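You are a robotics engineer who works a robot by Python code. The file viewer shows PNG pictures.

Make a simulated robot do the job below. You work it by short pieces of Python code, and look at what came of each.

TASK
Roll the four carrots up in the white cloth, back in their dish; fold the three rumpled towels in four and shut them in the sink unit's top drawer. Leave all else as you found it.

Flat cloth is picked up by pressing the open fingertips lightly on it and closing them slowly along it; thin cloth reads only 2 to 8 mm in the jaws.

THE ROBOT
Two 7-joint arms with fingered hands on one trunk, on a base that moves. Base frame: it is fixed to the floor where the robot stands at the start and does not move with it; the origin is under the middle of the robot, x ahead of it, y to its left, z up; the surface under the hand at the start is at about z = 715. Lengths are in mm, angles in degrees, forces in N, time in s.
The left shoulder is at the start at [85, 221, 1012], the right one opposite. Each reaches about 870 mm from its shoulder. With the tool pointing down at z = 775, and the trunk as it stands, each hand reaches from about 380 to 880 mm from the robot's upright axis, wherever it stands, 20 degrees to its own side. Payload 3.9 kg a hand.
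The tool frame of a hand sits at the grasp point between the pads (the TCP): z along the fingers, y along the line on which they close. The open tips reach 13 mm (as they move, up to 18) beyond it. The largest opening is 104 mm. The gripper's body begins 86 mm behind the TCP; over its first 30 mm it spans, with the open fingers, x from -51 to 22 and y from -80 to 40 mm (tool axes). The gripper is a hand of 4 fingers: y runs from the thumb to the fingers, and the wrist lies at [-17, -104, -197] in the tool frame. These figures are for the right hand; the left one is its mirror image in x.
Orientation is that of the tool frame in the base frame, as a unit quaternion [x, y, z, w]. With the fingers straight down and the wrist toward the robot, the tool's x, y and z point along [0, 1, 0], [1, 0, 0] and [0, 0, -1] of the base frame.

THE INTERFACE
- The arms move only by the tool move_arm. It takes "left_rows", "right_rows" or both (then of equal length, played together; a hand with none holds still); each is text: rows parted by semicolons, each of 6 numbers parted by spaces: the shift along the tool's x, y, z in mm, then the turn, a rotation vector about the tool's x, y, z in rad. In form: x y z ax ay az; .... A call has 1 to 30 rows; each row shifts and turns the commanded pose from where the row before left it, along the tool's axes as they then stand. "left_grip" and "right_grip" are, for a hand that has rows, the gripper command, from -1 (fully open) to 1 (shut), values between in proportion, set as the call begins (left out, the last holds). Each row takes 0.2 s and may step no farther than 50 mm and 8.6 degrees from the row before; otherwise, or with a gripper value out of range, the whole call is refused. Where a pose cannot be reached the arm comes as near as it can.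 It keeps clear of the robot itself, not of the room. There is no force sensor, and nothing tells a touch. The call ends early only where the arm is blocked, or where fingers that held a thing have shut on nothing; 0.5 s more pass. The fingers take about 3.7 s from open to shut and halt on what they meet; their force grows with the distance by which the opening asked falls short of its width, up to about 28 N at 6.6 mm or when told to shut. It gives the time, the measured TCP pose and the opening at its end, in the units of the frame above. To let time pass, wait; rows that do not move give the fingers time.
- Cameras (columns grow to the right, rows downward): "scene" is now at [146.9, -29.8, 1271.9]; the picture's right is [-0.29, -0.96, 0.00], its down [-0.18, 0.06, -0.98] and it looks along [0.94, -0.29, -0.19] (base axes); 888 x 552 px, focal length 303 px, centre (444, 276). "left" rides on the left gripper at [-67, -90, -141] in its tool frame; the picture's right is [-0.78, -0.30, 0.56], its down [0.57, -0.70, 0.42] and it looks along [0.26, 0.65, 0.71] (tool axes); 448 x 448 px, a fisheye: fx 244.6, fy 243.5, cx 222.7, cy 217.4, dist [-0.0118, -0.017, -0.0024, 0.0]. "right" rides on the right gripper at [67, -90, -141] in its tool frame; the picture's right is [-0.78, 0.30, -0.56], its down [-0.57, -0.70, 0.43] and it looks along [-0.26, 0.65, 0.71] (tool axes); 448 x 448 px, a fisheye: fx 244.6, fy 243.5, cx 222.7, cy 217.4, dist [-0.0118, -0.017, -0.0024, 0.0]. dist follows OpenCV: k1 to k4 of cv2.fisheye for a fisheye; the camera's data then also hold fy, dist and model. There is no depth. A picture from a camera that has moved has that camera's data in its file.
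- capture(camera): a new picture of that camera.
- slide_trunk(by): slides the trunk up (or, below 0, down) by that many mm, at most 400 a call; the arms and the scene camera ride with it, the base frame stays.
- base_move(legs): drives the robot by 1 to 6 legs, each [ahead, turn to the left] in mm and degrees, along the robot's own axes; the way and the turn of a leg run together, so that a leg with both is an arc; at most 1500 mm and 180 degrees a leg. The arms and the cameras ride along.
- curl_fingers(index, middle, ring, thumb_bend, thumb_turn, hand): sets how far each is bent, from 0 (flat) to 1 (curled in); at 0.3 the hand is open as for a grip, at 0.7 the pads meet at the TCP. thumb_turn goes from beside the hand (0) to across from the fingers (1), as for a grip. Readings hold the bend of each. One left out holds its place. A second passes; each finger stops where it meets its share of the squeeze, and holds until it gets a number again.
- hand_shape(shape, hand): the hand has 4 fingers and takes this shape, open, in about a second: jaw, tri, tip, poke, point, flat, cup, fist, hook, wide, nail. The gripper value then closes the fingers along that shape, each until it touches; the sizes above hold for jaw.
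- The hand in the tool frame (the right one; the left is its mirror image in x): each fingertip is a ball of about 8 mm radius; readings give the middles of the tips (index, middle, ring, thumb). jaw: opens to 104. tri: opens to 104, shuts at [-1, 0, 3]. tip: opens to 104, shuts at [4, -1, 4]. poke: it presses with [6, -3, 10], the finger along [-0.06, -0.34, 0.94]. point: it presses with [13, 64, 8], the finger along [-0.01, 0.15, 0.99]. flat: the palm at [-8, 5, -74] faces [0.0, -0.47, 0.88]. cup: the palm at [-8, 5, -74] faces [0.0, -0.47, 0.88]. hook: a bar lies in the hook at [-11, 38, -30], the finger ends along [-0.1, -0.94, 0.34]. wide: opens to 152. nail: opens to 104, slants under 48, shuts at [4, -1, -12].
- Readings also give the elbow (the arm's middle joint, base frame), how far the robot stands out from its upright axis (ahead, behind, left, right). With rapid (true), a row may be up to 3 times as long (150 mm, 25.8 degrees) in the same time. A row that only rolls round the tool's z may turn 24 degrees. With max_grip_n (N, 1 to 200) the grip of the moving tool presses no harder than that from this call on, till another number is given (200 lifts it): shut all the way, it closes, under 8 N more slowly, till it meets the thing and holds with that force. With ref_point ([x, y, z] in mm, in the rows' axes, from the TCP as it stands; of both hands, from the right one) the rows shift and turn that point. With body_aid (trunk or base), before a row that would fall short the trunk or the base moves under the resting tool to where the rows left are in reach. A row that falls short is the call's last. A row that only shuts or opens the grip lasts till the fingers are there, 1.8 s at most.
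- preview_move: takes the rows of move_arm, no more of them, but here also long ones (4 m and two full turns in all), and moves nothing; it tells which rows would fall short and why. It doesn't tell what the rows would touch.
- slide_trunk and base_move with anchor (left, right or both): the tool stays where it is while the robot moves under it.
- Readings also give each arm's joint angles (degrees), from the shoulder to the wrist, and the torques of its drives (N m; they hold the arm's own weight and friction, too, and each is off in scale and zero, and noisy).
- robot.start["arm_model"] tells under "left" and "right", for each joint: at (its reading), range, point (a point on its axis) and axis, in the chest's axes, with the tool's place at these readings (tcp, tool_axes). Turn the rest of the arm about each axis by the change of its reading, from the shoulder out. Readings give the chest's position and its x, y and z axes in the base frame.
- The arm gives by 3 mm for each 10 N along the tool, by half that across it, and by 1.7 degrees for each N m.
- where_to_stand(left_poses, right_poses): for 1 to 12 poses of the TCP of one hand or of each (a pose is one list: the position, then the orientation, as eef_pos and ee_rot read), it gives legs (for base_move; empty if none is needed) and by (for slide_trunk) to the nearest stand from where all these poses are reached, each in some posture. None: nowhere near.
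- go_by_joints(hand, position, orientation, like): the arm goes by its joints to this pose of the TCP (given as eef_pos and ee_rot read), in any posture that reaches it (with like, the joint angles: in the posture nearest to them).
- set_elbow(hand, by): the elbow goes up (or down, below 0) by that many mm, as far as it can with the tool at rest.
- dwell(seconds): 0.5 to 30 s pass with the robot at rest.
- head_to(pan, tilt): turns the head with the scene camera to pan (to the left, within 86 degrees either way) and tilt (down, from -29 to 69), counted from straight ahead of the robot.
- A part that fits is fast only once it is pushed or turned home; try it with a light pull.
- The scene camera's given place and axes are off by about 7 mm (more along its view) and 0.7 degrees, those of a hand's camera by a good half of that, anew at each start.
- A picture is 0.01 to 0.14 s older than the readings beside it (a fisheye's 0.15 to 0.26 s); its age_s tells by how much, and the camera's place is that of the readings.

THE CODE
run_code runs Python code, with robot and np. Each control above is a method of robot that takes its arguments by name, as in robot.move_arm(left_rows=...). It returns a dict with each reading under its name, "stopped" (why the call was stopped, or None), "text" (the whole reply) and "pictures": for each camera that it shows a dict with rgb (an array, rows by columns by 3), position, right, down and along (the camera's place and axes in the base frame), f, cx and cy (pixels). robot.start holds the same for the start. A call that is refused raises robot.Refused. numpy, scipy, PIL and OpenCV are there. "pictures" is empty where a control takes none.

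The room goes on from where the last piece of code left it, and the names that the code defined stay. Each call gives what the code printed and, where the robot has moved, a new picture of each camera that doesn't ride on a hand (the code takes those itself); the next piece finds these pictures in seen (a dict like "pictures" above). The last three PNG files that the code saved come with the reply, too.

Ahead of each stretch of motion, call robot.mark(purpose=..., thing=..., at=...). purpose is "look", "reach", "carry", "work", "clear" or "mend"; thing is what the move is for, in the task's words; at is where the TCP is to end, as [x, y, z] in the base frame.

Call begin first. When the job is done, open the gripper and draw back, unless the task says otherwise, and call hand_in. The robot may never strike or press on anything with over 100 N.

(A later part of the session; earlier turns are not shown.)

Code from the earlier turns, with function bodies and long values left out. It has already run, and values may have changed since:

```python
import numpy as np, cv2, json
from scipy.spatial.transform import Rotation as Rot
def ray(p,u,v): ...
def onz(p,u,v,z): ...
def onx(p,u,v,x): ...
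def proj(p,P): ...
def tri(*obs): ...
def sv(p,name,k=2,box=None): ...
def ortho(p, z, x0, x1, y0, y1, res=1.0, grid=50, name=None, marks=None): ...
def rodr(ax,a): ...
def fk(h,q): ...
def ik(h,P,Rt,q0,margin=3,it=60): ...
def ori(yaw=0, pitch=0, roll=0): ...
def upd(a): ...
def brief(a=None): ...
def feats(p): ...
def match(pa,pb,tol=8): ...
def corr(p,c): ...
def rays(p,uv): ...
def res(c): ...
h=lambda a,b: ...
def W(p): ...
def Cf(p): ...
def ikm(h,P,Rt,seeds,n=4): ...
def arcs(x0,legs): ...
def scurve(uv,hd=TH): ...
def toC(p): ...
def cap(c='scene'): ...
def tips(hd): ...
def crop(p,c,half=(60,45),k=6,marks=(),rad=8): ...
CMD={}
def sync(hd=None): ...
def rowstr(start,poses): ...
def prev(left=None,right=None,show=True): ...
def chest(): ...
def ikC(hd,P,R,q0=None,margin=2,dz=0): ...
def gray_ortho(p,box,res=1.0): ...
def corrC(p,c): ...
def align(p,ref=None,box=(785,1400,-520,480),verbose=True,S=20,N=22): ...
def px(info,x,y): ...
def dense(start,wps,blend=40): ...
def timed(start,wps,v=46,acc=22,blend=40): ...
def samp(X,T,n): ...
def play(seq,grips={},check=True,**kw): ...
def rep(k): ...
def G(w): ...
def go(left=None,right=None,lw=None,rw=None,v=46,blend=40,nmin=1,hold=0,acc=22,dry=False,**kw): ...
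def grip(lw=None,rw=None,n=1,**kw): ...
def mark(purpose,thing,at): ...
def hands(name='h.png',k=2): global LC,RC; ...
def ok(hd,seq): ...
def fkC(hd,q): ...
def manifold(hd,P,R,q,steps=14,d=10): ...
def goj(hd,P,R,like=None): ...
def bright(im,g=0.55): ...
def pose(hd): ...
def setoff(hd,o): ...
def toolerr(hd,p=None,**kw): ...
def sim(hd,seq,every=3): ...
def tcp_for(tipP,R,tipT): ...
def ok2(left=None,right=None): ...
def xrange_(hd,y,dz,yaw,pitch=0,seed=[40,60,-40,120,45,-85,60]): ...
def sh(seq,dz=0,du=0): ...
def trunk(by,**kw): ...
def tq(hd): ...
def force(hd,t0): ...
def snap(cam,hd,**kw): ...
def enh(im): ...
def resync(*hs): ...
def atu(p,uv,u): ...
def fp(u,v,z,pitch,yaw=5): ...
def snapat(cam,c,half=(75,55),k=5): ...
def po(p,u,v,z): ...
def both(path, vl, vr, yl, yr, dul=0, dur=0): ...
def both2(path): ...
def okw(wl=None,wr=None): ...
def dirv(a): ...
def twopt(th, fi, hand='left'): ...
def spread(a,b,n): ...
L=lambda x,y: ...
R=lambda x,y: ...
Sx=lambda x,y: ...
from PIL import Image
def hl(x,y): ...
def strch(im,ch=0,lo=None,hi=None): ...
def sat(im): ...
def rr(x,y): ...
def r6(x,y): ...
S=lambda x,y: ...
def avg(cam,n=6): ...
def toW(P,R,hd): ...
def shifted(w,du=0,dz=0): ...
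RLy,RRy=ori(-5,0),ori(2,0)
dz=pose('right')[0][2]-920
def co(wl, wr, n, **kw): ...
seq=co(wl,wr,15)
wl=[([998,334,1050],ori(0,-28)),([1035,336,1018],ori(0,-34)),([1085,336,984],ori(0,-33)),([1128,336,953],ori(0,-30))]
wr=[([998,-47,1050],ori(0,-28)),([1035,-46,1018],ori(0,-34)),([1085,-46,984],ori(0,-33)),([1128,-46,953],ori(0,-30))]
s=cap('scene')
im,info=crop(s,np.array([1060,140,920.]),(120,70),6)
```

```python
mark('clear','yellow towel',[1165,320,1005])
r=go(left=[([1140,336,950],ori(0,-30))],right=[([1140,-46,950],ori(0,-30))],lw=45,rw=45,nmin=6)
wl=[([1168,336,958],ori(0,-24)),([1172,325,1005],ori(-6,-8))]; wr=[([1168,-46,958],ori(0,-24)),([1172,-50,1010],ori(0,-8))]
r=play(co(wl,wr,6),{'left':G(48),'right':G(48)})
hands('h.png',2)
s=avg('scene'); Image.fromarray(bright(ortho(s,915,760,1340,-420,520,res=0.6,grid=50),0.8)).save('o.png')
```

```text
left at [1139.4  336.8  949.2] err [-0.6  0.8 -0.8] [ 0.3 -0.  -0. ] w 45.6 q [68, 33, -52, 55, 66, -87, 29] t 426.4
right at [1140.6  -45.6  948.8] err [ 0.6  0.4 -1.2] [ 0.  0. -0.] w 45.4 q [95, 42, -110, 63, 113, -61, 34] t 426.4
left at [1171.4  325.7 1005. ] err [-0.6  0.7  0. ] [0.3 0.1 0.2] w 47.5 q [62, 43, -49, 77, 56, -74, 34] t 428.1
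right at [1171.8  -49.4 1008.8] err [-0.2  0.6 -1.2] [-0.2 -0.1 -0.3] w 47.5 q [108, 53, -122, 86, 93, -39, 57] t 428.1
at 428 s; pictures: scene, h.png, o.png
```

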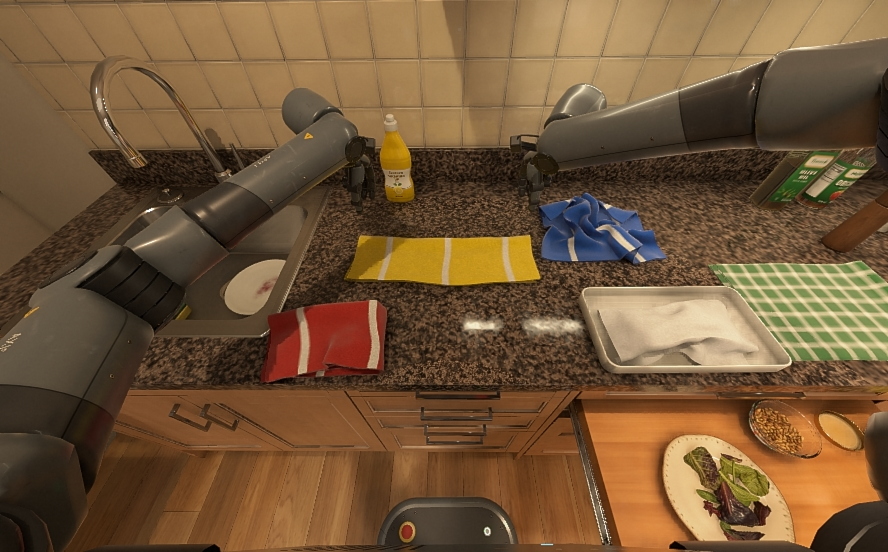

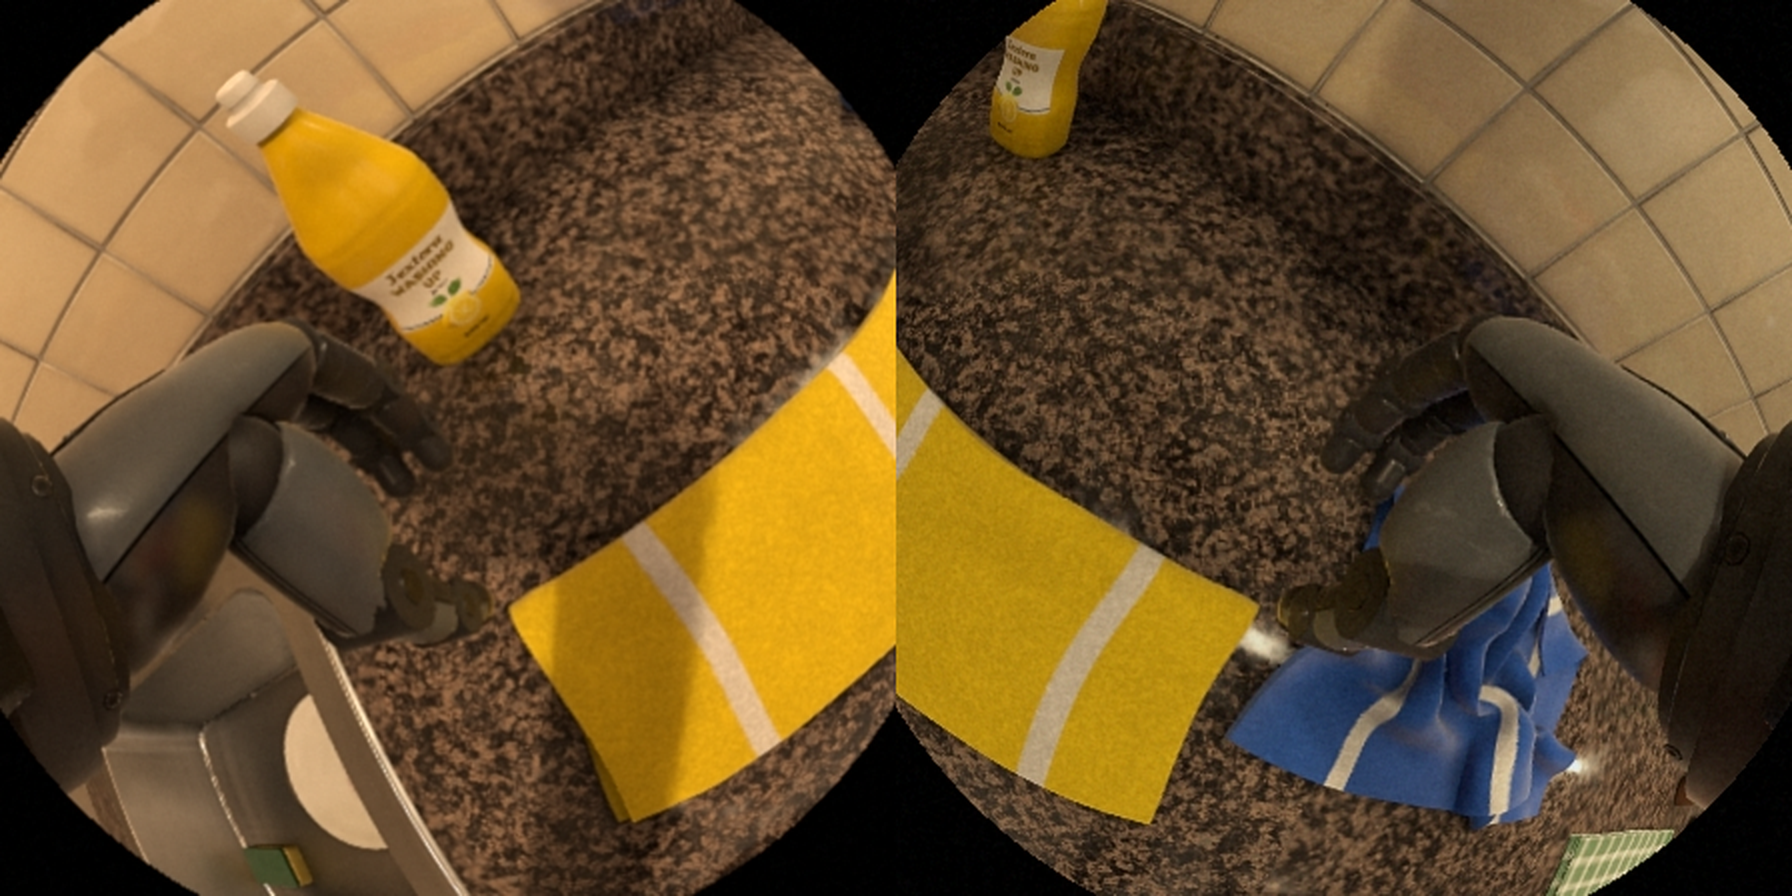

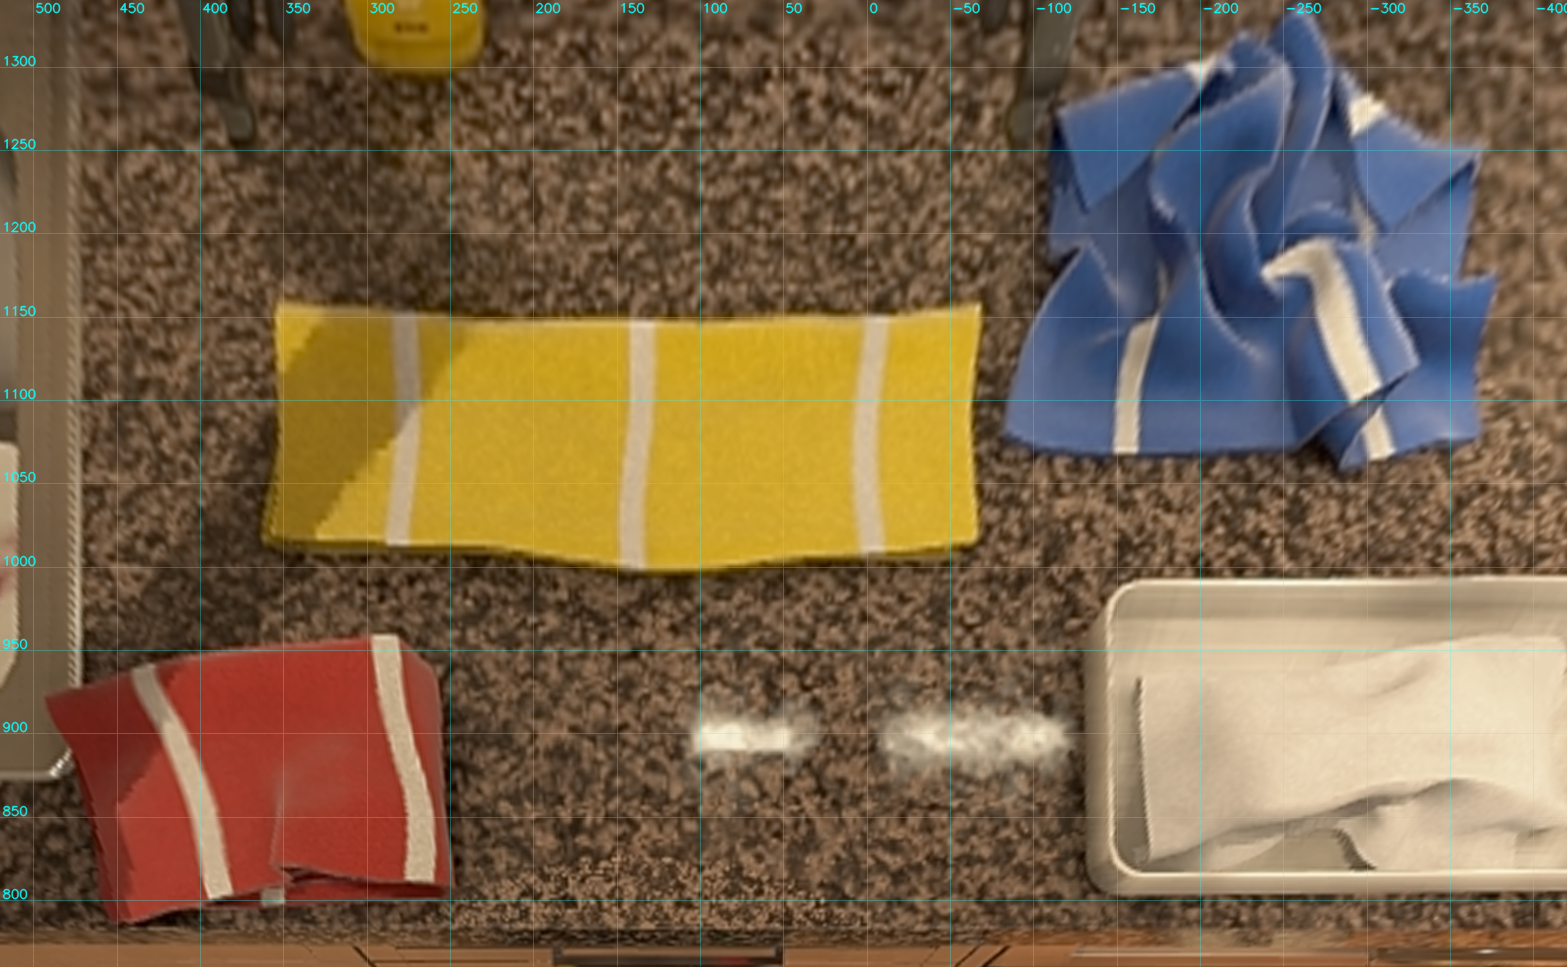

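```python
setoff('left',np.array([-6,-1.5,-7.5]))
P0,R0=pose('left'); c0=cap('left'); oL,La=toolerr('left',c0,box=(785,1400,-200,900))
def camfrom(p,P0,R0,P1,R1):
    D=R1@R0.T; q=dict(p); q['position']=P1+D@(np.array(p['position'])-P0)
    for k in('right','down','along'): q[k]=D@np.array(p[k])
    return q
q=camfrom(La,P0,R0,np.array([1127.8,336.3,952.1]),ori(0,-30))
for nm,xy,z in [('under far corner',(513,862),916),('under stripe',(628,826),916),('under fold',(797,735),914),('top stripe',(525,880),926),('top mid stripe',(770,783),940),('yellow corner',(563,733),915)]:
    print(nm,onz(q,*hl(*xy),z).round())
q=camfrom(La,P0,R0,np.array([999.4,329.3,1084.9]),ori(0,-22))
for nm,xy,z in [('top far left',(430,712),915),('top near left',(555,812),920),('top stripe far',(478,668),924),('fold far',(672,538),916),('mid stripe far',(648,560),938)]:
    print(nm,onz(q,*hl(*xy),z).round())
```

```text
n 57 med 0.1 c [-0.86  0.57 -0.08 -7.03 -0.08 -3.44]
left camera says TCP shift [-8.5 -2.5 -5.1] OFF [-6.  -1.5 -7.5]
under far corner [930. 435. 916.]
under stripe [932. 360. 916.]
under fold [933. 259. 914.]
top stripe [919. 430. 926.]
top mid stripe [935. 281. 940.]
yellow corner [1011.  359.  915.]
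top far left [907. 487. 915.]
top near left [782. 437. 920.]
top stripe far [925. 425. 924.]
fold far [936. 260. 916.]
mid stripe far [935. 281. 938.]
at 428 s; pictures: none, as the robot has not moved
```

```python
RM=ori(-90,0)
WL=[([1120,250,1000],ori(-50,0)),([1070,165,965],RM),([1070,165,923],RM),([1070,168,1130],ori(-90,-4)),([960,190,1165],ori(-90,-20)),([868,200,1155],ori(-90,-38)),([868,192,1126],ori(-90,-42)),([868,110,1084],ori(-90,-42)),([868,10,988],ori(-90,-34)),([868,-22,954],ori(-90,-30)),([868,-70,962],ori(-90,-27))]
WR=[([1172,-120,1010],ori(0,0))]*len(WL)
print(okw(WL,WR))
X,T=timed(CMD['left'],WL,v=46,blend=5,acc=22); sim('left',samp(X,T,44),4)
oR,Ra=toolerr('right',avg('right'))
im,infoS=crop(s,np.array([1180,-230,925.]),(75,50),10); Image.fromarray(bright(im,0.7)).save('c.png'); sB=s
```

```text
OK
left [1171.  323. 1005.] [ 62  43 -48  77  56 -74  33] 0.1 elb [ 786.  495. 1163.]
left [1149.  291. 1003.] [ 59  46 -46  85  63 -69  18] 0.0 elb [ 775.  509. 1155.]
left [1123.  255. 1000.] [ 57  46 -44  89  73 -65  -3] 0.0 elb [ 769.  514. 1147.]
left [1096.  209.  983.] [ 58  41 -45  85  84 -68 -25] 0.0 elb [ 780.  493. 1142.]
left [1070.  165.  958.] [ 60  34 -46  79  91 -74 -46] 0.0 elb [ 794.  458. 1136.]
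left [1070.  166. 1018.] [ 65  36 -45  80  93 -80 -41] 0.0 elb [ 803.  458. 1164.]
left [1055.  171. 1135.] [ 76  38 -41  81  97 -91 -33] 0.0 elb [ 815.  454. 1222.]
left [ 938.  192. 1163.] [  78   47  -43  108  100 -103  -12] 0.0 elb [ 802.  487. 1247.]
left [ 868.  175. 1117.] [  82   41  -54  117   98 -110    3] 0.0 elb [ 815.  455. 1250.]
left [ 868.   71. 1047.] [  83   24  -64  106   88 -101    5] 0.0 elb [ 832.  375. 1222.]
left [868. -19. 958.] [ 78  12 -72  93  77 -86   4] 0.0 elb [ 824.  320. 1178.]
left [868. -70. 962.] [ 81   4 -71  84  77 -83   3] 0.1 elb [ 816.  280. 1181.]
n 147 med 0.09 c [ 0.05 -1.01  0.32  2.15  1.63  1.48]
right camera says TCP shift [5.2 2.2 2.7] OFF [6.5 3.1 1. ]
at 428 s; pictures: scene, c.png
```

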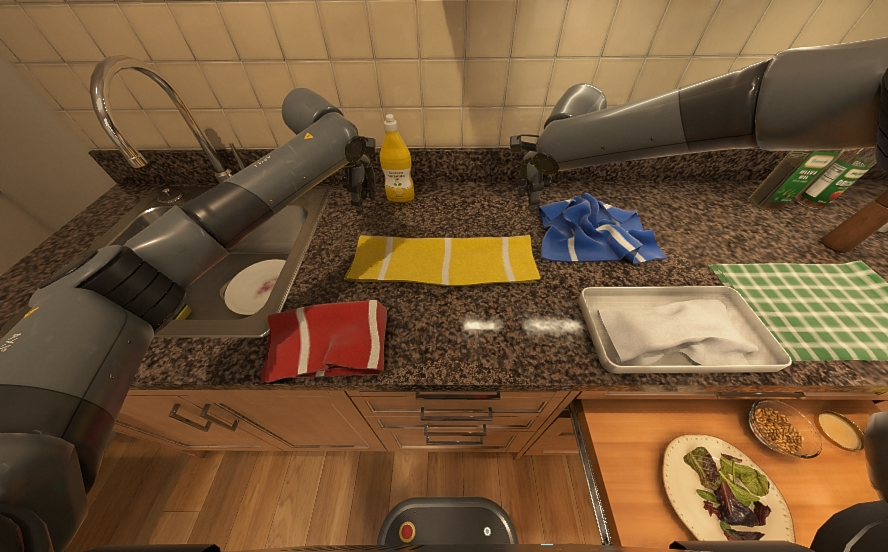

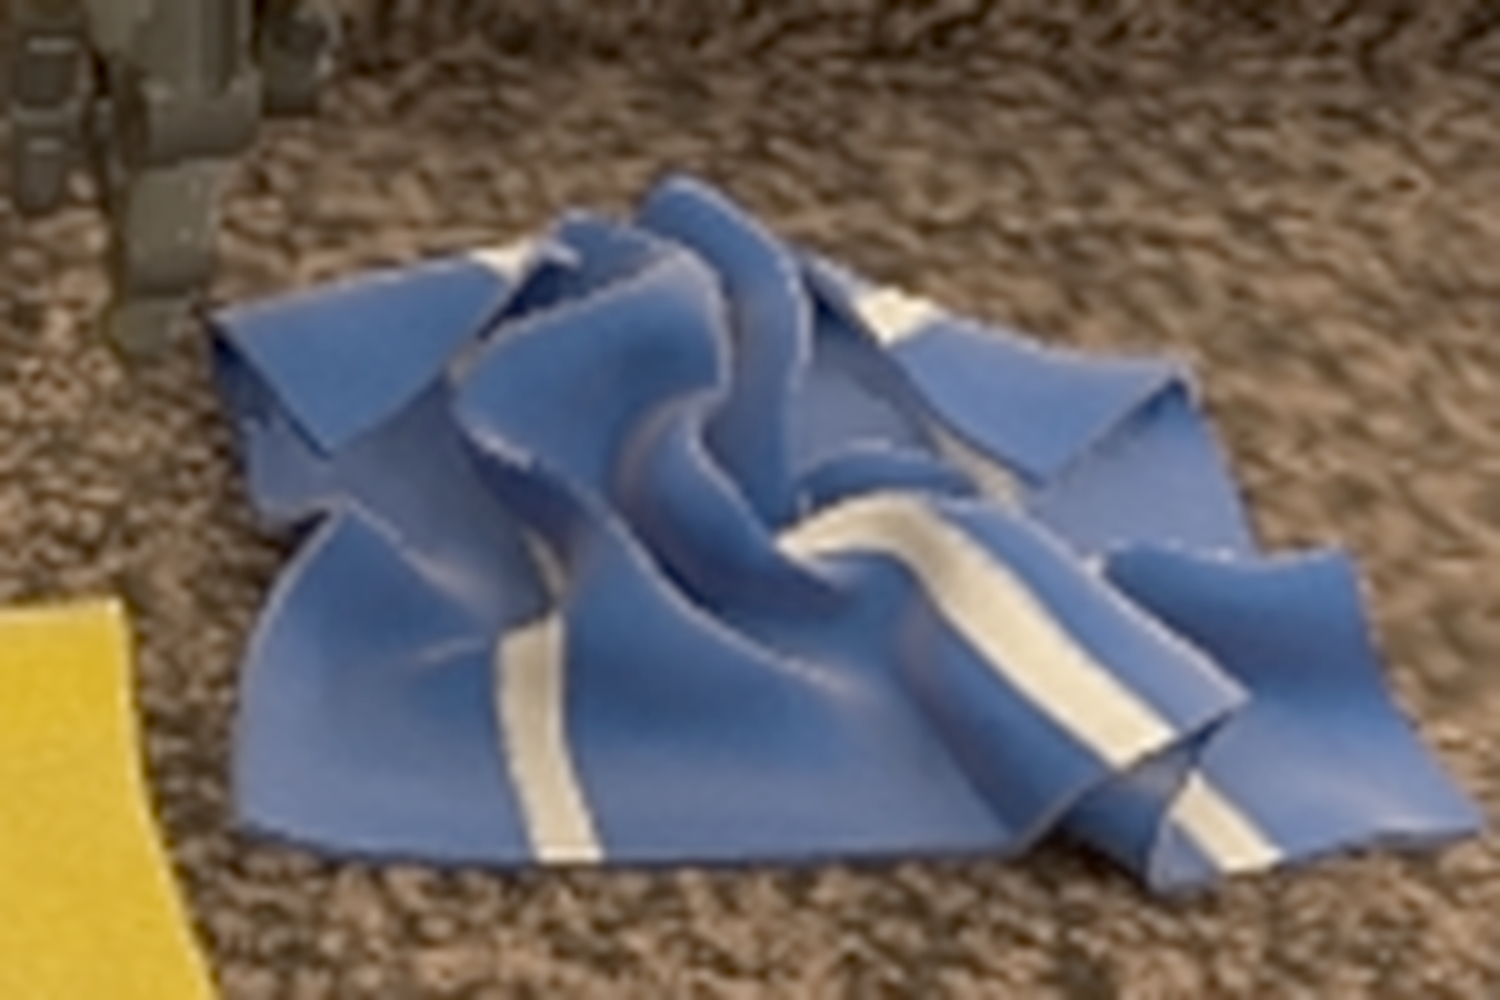

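```python
setoff('left',np.array([-8,3.5,-3.5])); setoff('right',np.array([5.3,2.2,2.5])); sync()
mark('reach','yellow towel',[1069,165,923])
wl=[([1125,255,1000],ori(-48,0)),([1069,165,965],RM),([1069,165,940],RM,0.6)]
wr=[([1160,-200,1030],ori(0,0)),([1140,-330,1005],ori(0,0))]
r=go(left=wl,right=wr,lw=70,blend=30)
oL,La=toolerr('left',avg('left'),box=(785,1400,-200,900))
hands('h.png',2)
s=cap('scene')
ims=[bright(ortho(p,914,960,1200,-100,400,res=0.5,grid=20,marks=tips('left')[[0,1,3]]),0.8) for p in (s,La)]
Image.fromarray(np.vstack(ims)).save('o.png')
```

```text
left at [1068.9  163.8  939.7] err [-0.1 -1.2 -0.3] [ 0.1  0.1 -0. ] w 67.8 q [59, 32, -46, 77, 89, -73, -47] t 431.1
right at [1140.6 -330.7 1004.1] err [ 0.6 -0.7 -0.9] [ 0.5  0.3 -0. ] w 47.5 q [96, 81, -117, 81, 105, -29, 16] t 431.1
n 62 med 0.11 c [-0.45  0.85 -0.31 -4.28  4.75 -3.44]
left camera says TCP shift [-6.9  3.3 -3.7] OFF [-8.   3.5 -3.5]
at 431 s; pictures: scene, h.png, o.png
```

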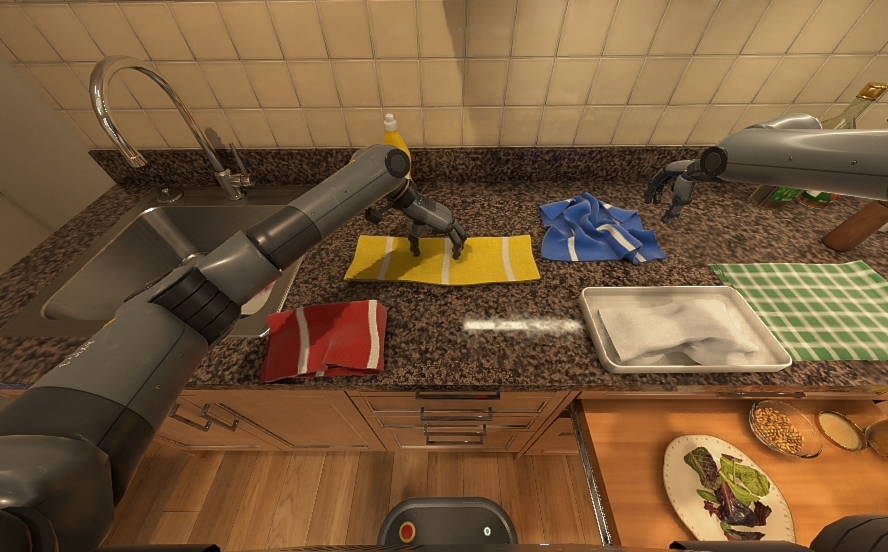

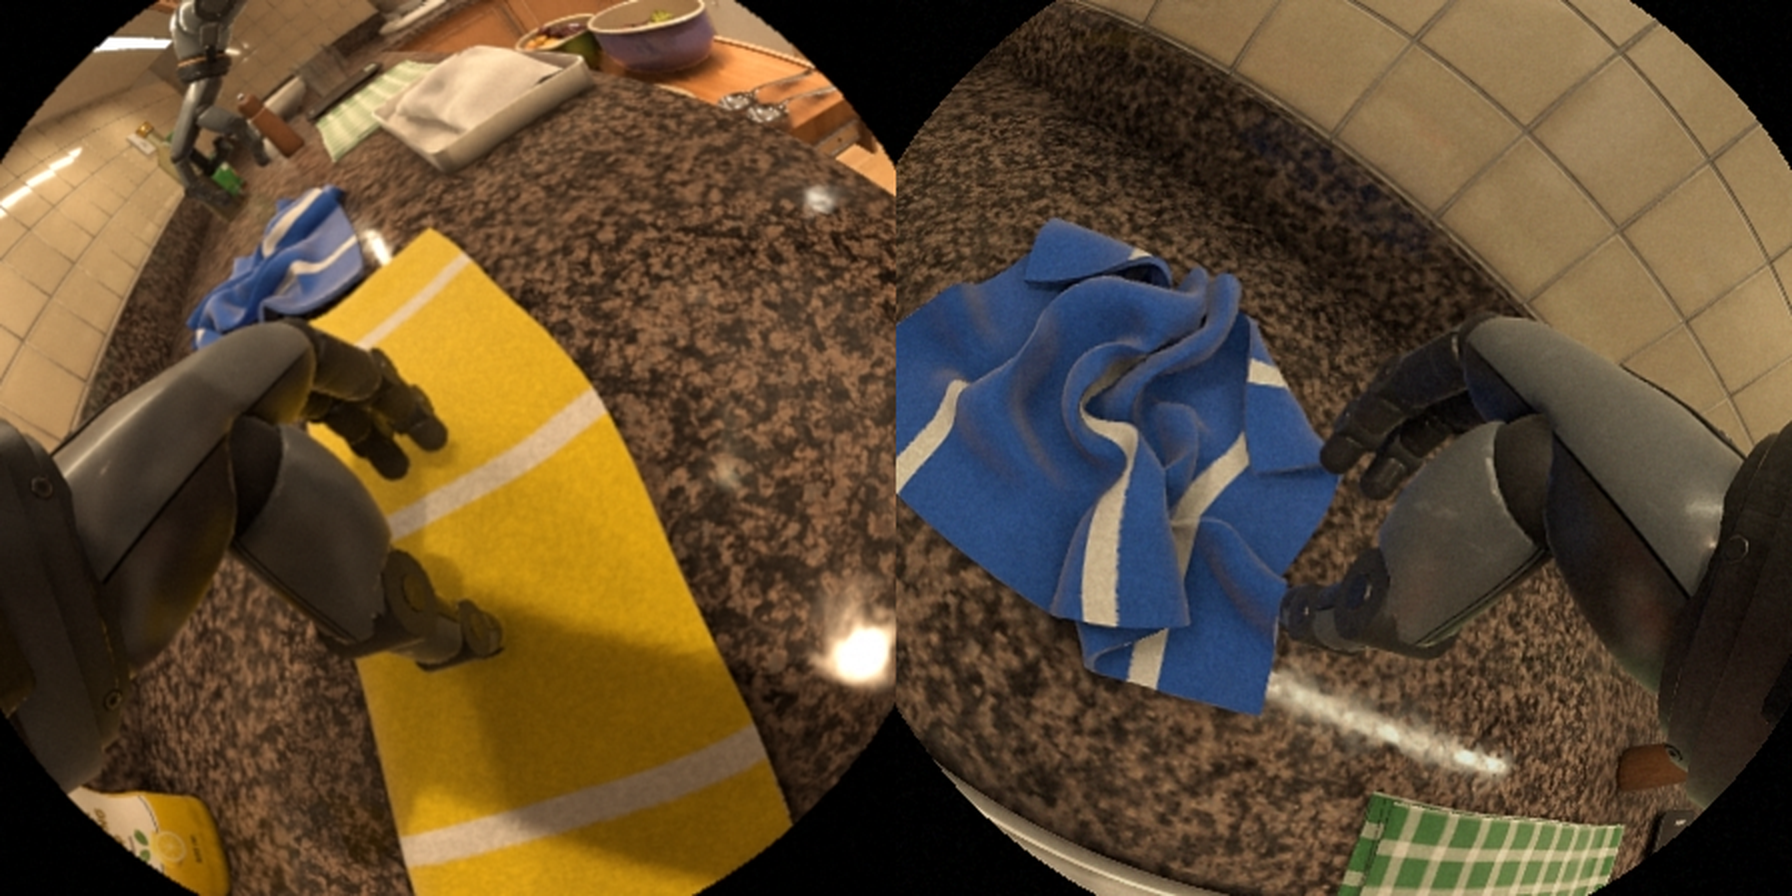

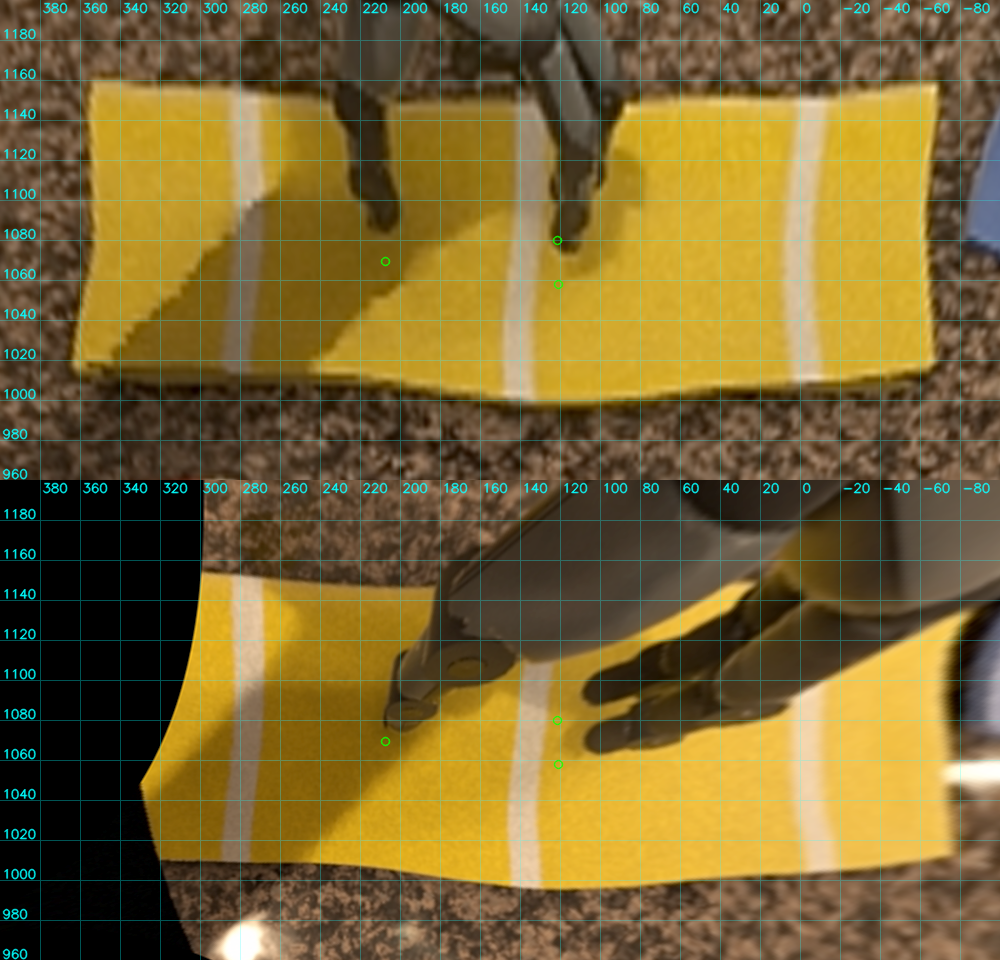

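```python
r=go(left=[([1069,165,923.2],RM)],v=8,nmin=2)
dz=pose('left')[0][2]-923.2; print('deflection',dz+0.3)
if dz<1.5:
    r=go(left=[([1069,165,921],RM)],v=8,nmin=1)
r=grip(lw=0,n=15,max_grip_n=7)
mark('work','yellow towel',[1069,165,985])
r=go(left=[([1069,165,985],RM)],v=16,acc=8,lw=0,max_grip_n=200)
hands('h.png',2)
```

```text
left at [1069.4  164.1  926.6] err [ 0.4 -0.9  3.4] [0.  0.  0.2] w 67.8 q [58, 31, -47, 75, 88, -72, -48] t 432.0
deflection 3.699999999999977
left at [1069.5  163.3  927.2] err [ 0.5 -1.7  4. ] [ 0.1 -0.1  0.2] w 1.7 q [58, 31, -47, 76, 88, -72, -48] t 438.5
left at [1069.4  164.8  985. ] err [ 0.4 -0.2  0. ] [0.1 0.1 0.3] w 0.0 q [62, 34, -45, 79, 91, -76, -43] t 440.1
at 440 s; pictures: scene, h.png
```

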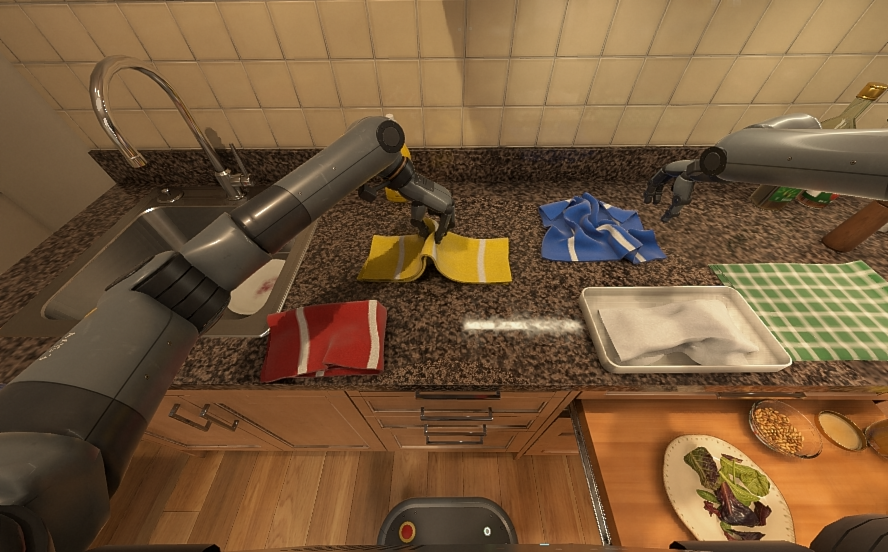

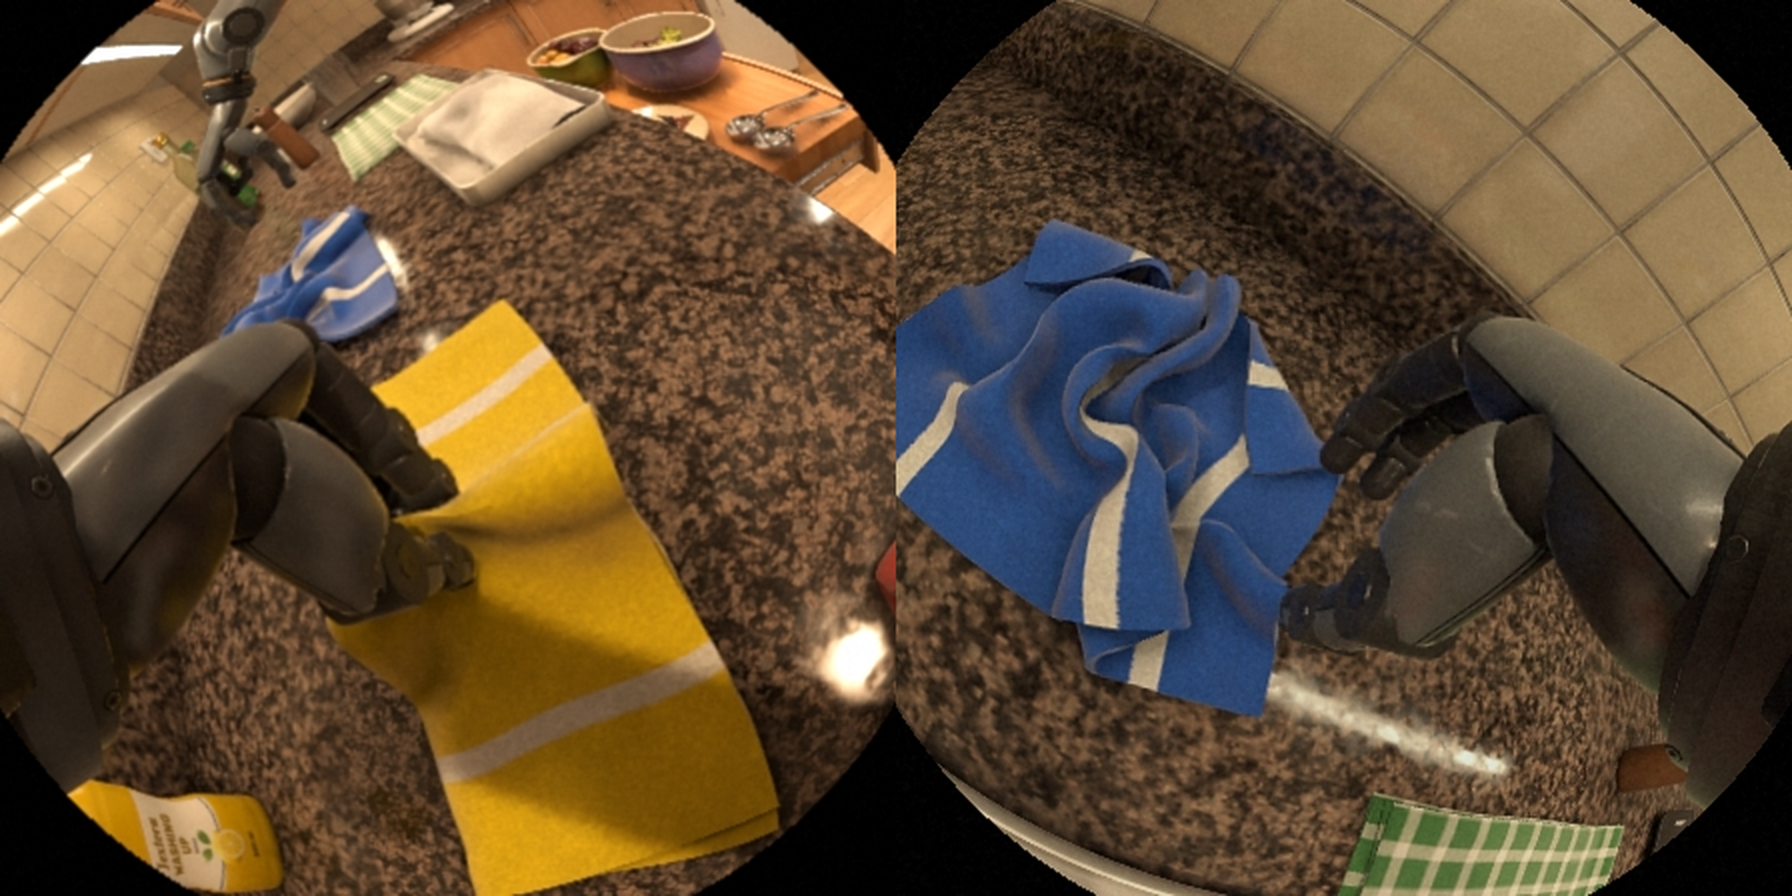

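```python
mark('work','yellow towel',[868,198,1145])
wl=[([1062,167,1128],ori(-90,-4),0.7),([970,185,1158],ori(-90,-18),0.7),([872,198,1146],ori(-90,-36),0.55)]
r=go(left=wl,blend=70,acc=11)
hands('h.png',2)
s=cap('scene')
im,info=crop(s,np.array([868,200,1020.]),(110,90),5); Image.fromarray(bright(im,0.8)).save('c.png')
```

```text
left at [ 872.3  197.  1146.3] err [ 0.3 -1.   0.3] [-0.2 -0.2  0.1] w 0.0 q [89, 52, -57, 119, 106, -100, -2] t 443.3
at 446 s; pictures: scene, h.png, c.png
```

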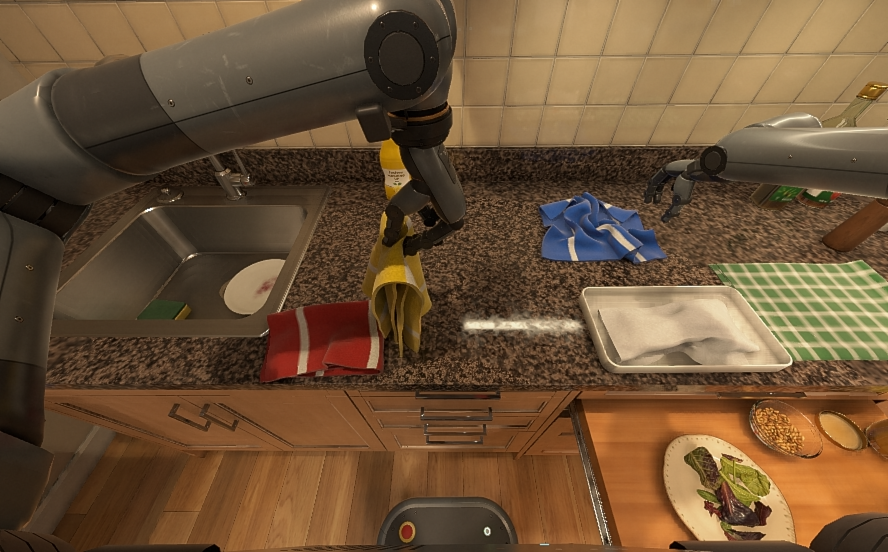

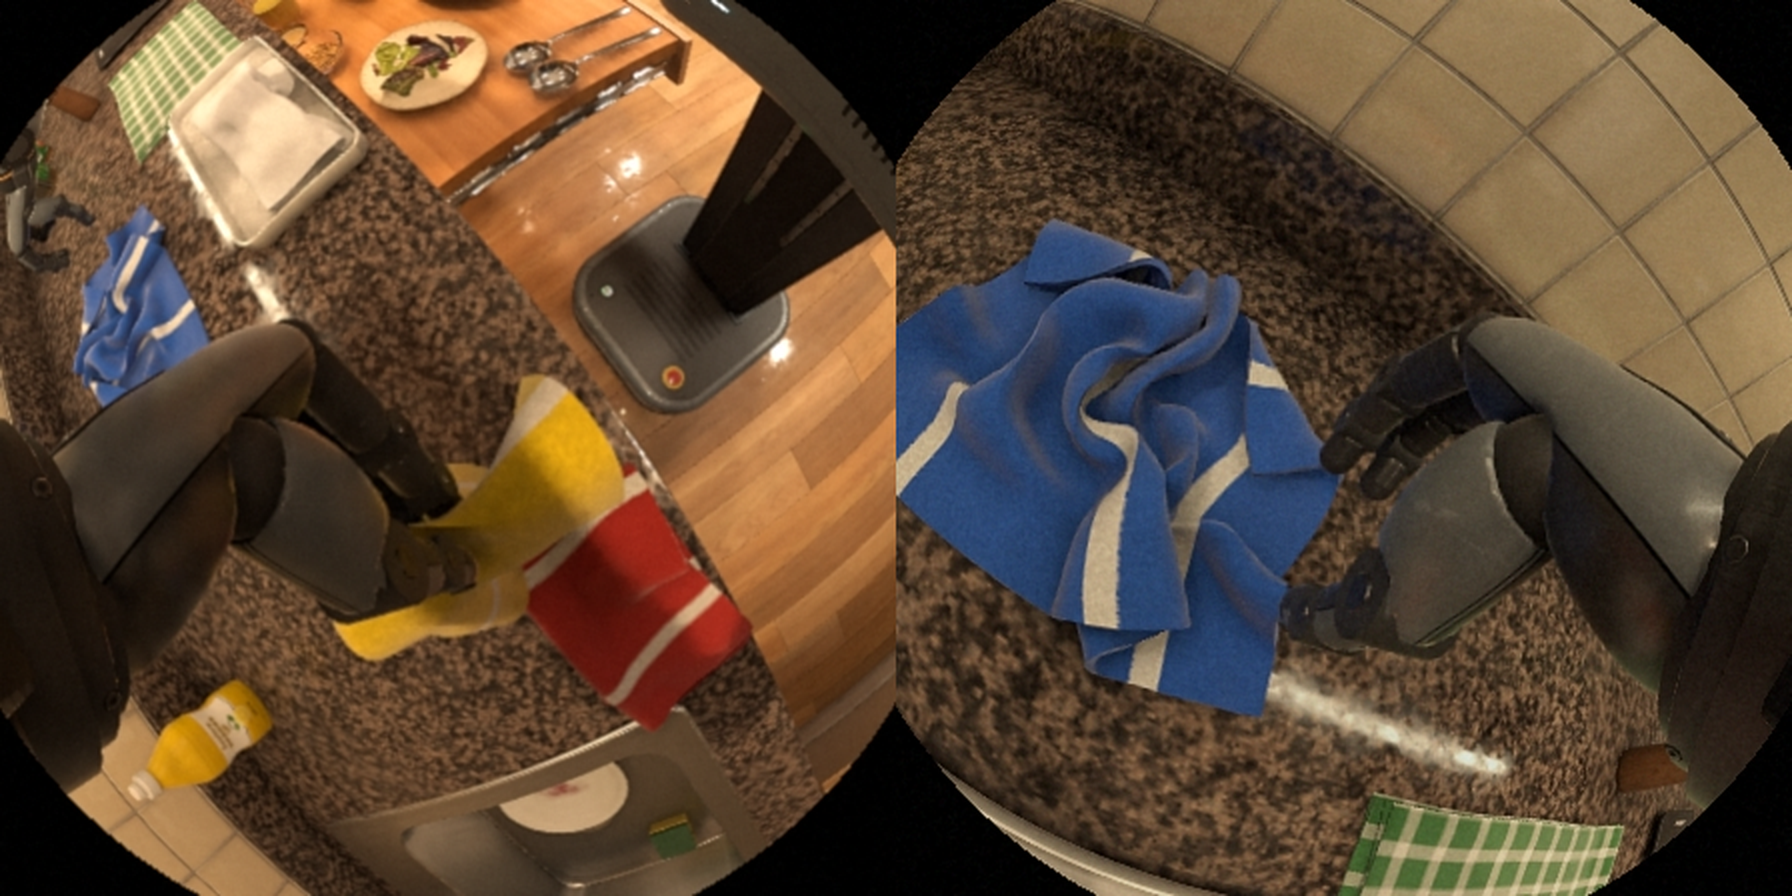

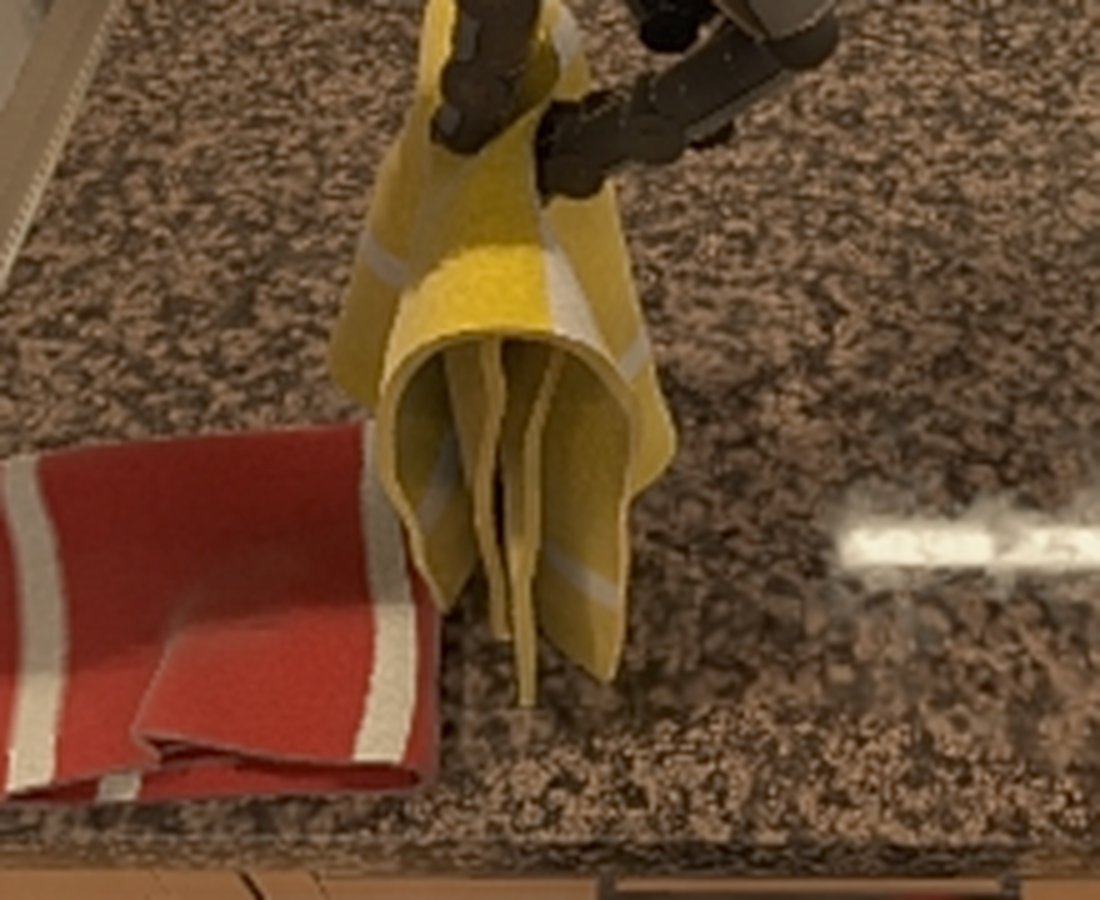

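```python
oL,La=toolerr('left',LC,box=(785,1400,-200,900))
print('far thumb',tri((s,*px(info,335,375)),(La,*hl(525,612))))
print('far finger',tri((s,*px(info,674,452)),(La,*hl(455,466))))
for q in [(445,610),(502,640),(527,705),(610,682)]:
    o,d=ray(s,*px(info,*q))
    print(q,[ (o+d*(u-o[0])/d[0]).round() for u in (800,815,830)])
```

```text
n 213 med 0.07 c [-0.31  0.77 -0.49 -5.47  5.96 -0.91]
left camera says TCP shift [-7.6  4.5 -1.8] OFF [-8.   3.5 -3.5]
far thumb (array([919. , 285.9, 995.8]), [0.2, 0.2])
far finger (array([910.8, 168.9, 958.7]), [2.1, 2.1])
(445, 610) [array([ 800.,  223., 1042.]), array([ 815.,  230., 1015.]), array([830., 236., 988.])]
(502, 640) [array([ 800.,  210., 1024.]), array([815., 215., 996.]), array([830., 220., 968.])]
(527, 705) [array([800., 207., 982.]), array([815., 213., 951.]), array([830., 218., 920.])]
(610, 682) [array([800., 181., 998.]), array([815., 184., 968.]), array([830., 187., 938.])]
at 446 s; pictures: none, as the robot has not moved
```

```python
mark('work','yellow towel',[872,-36,955])
rest=[([872,192,1112],ori(-90,-40),0.6),([872,115,1076],ori(-90,-42),0.65),([872,8,990],ori(-90,-33),0.6),([872,-36,955],ori(-90,-27),0.5)]
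r=go(left=rest,blend=30,acc=10)
hands('h.png',2)
s=cap('scene')
im,info=crop(s,np.array([872,75,920.]),(100,70),6); Image.fromarray(bright(im,0.8)).save('c.png')
```

```text
left at [872.8 -36.8 955.2] err [ 0.8 -0.8  0.2] [-0.3  0.2 -0.2] w 0.0 q [84, 11, -76, 90, 82, -77, 3] t 449.2
at 449 s; pictures: scene, h.png, c.png
```

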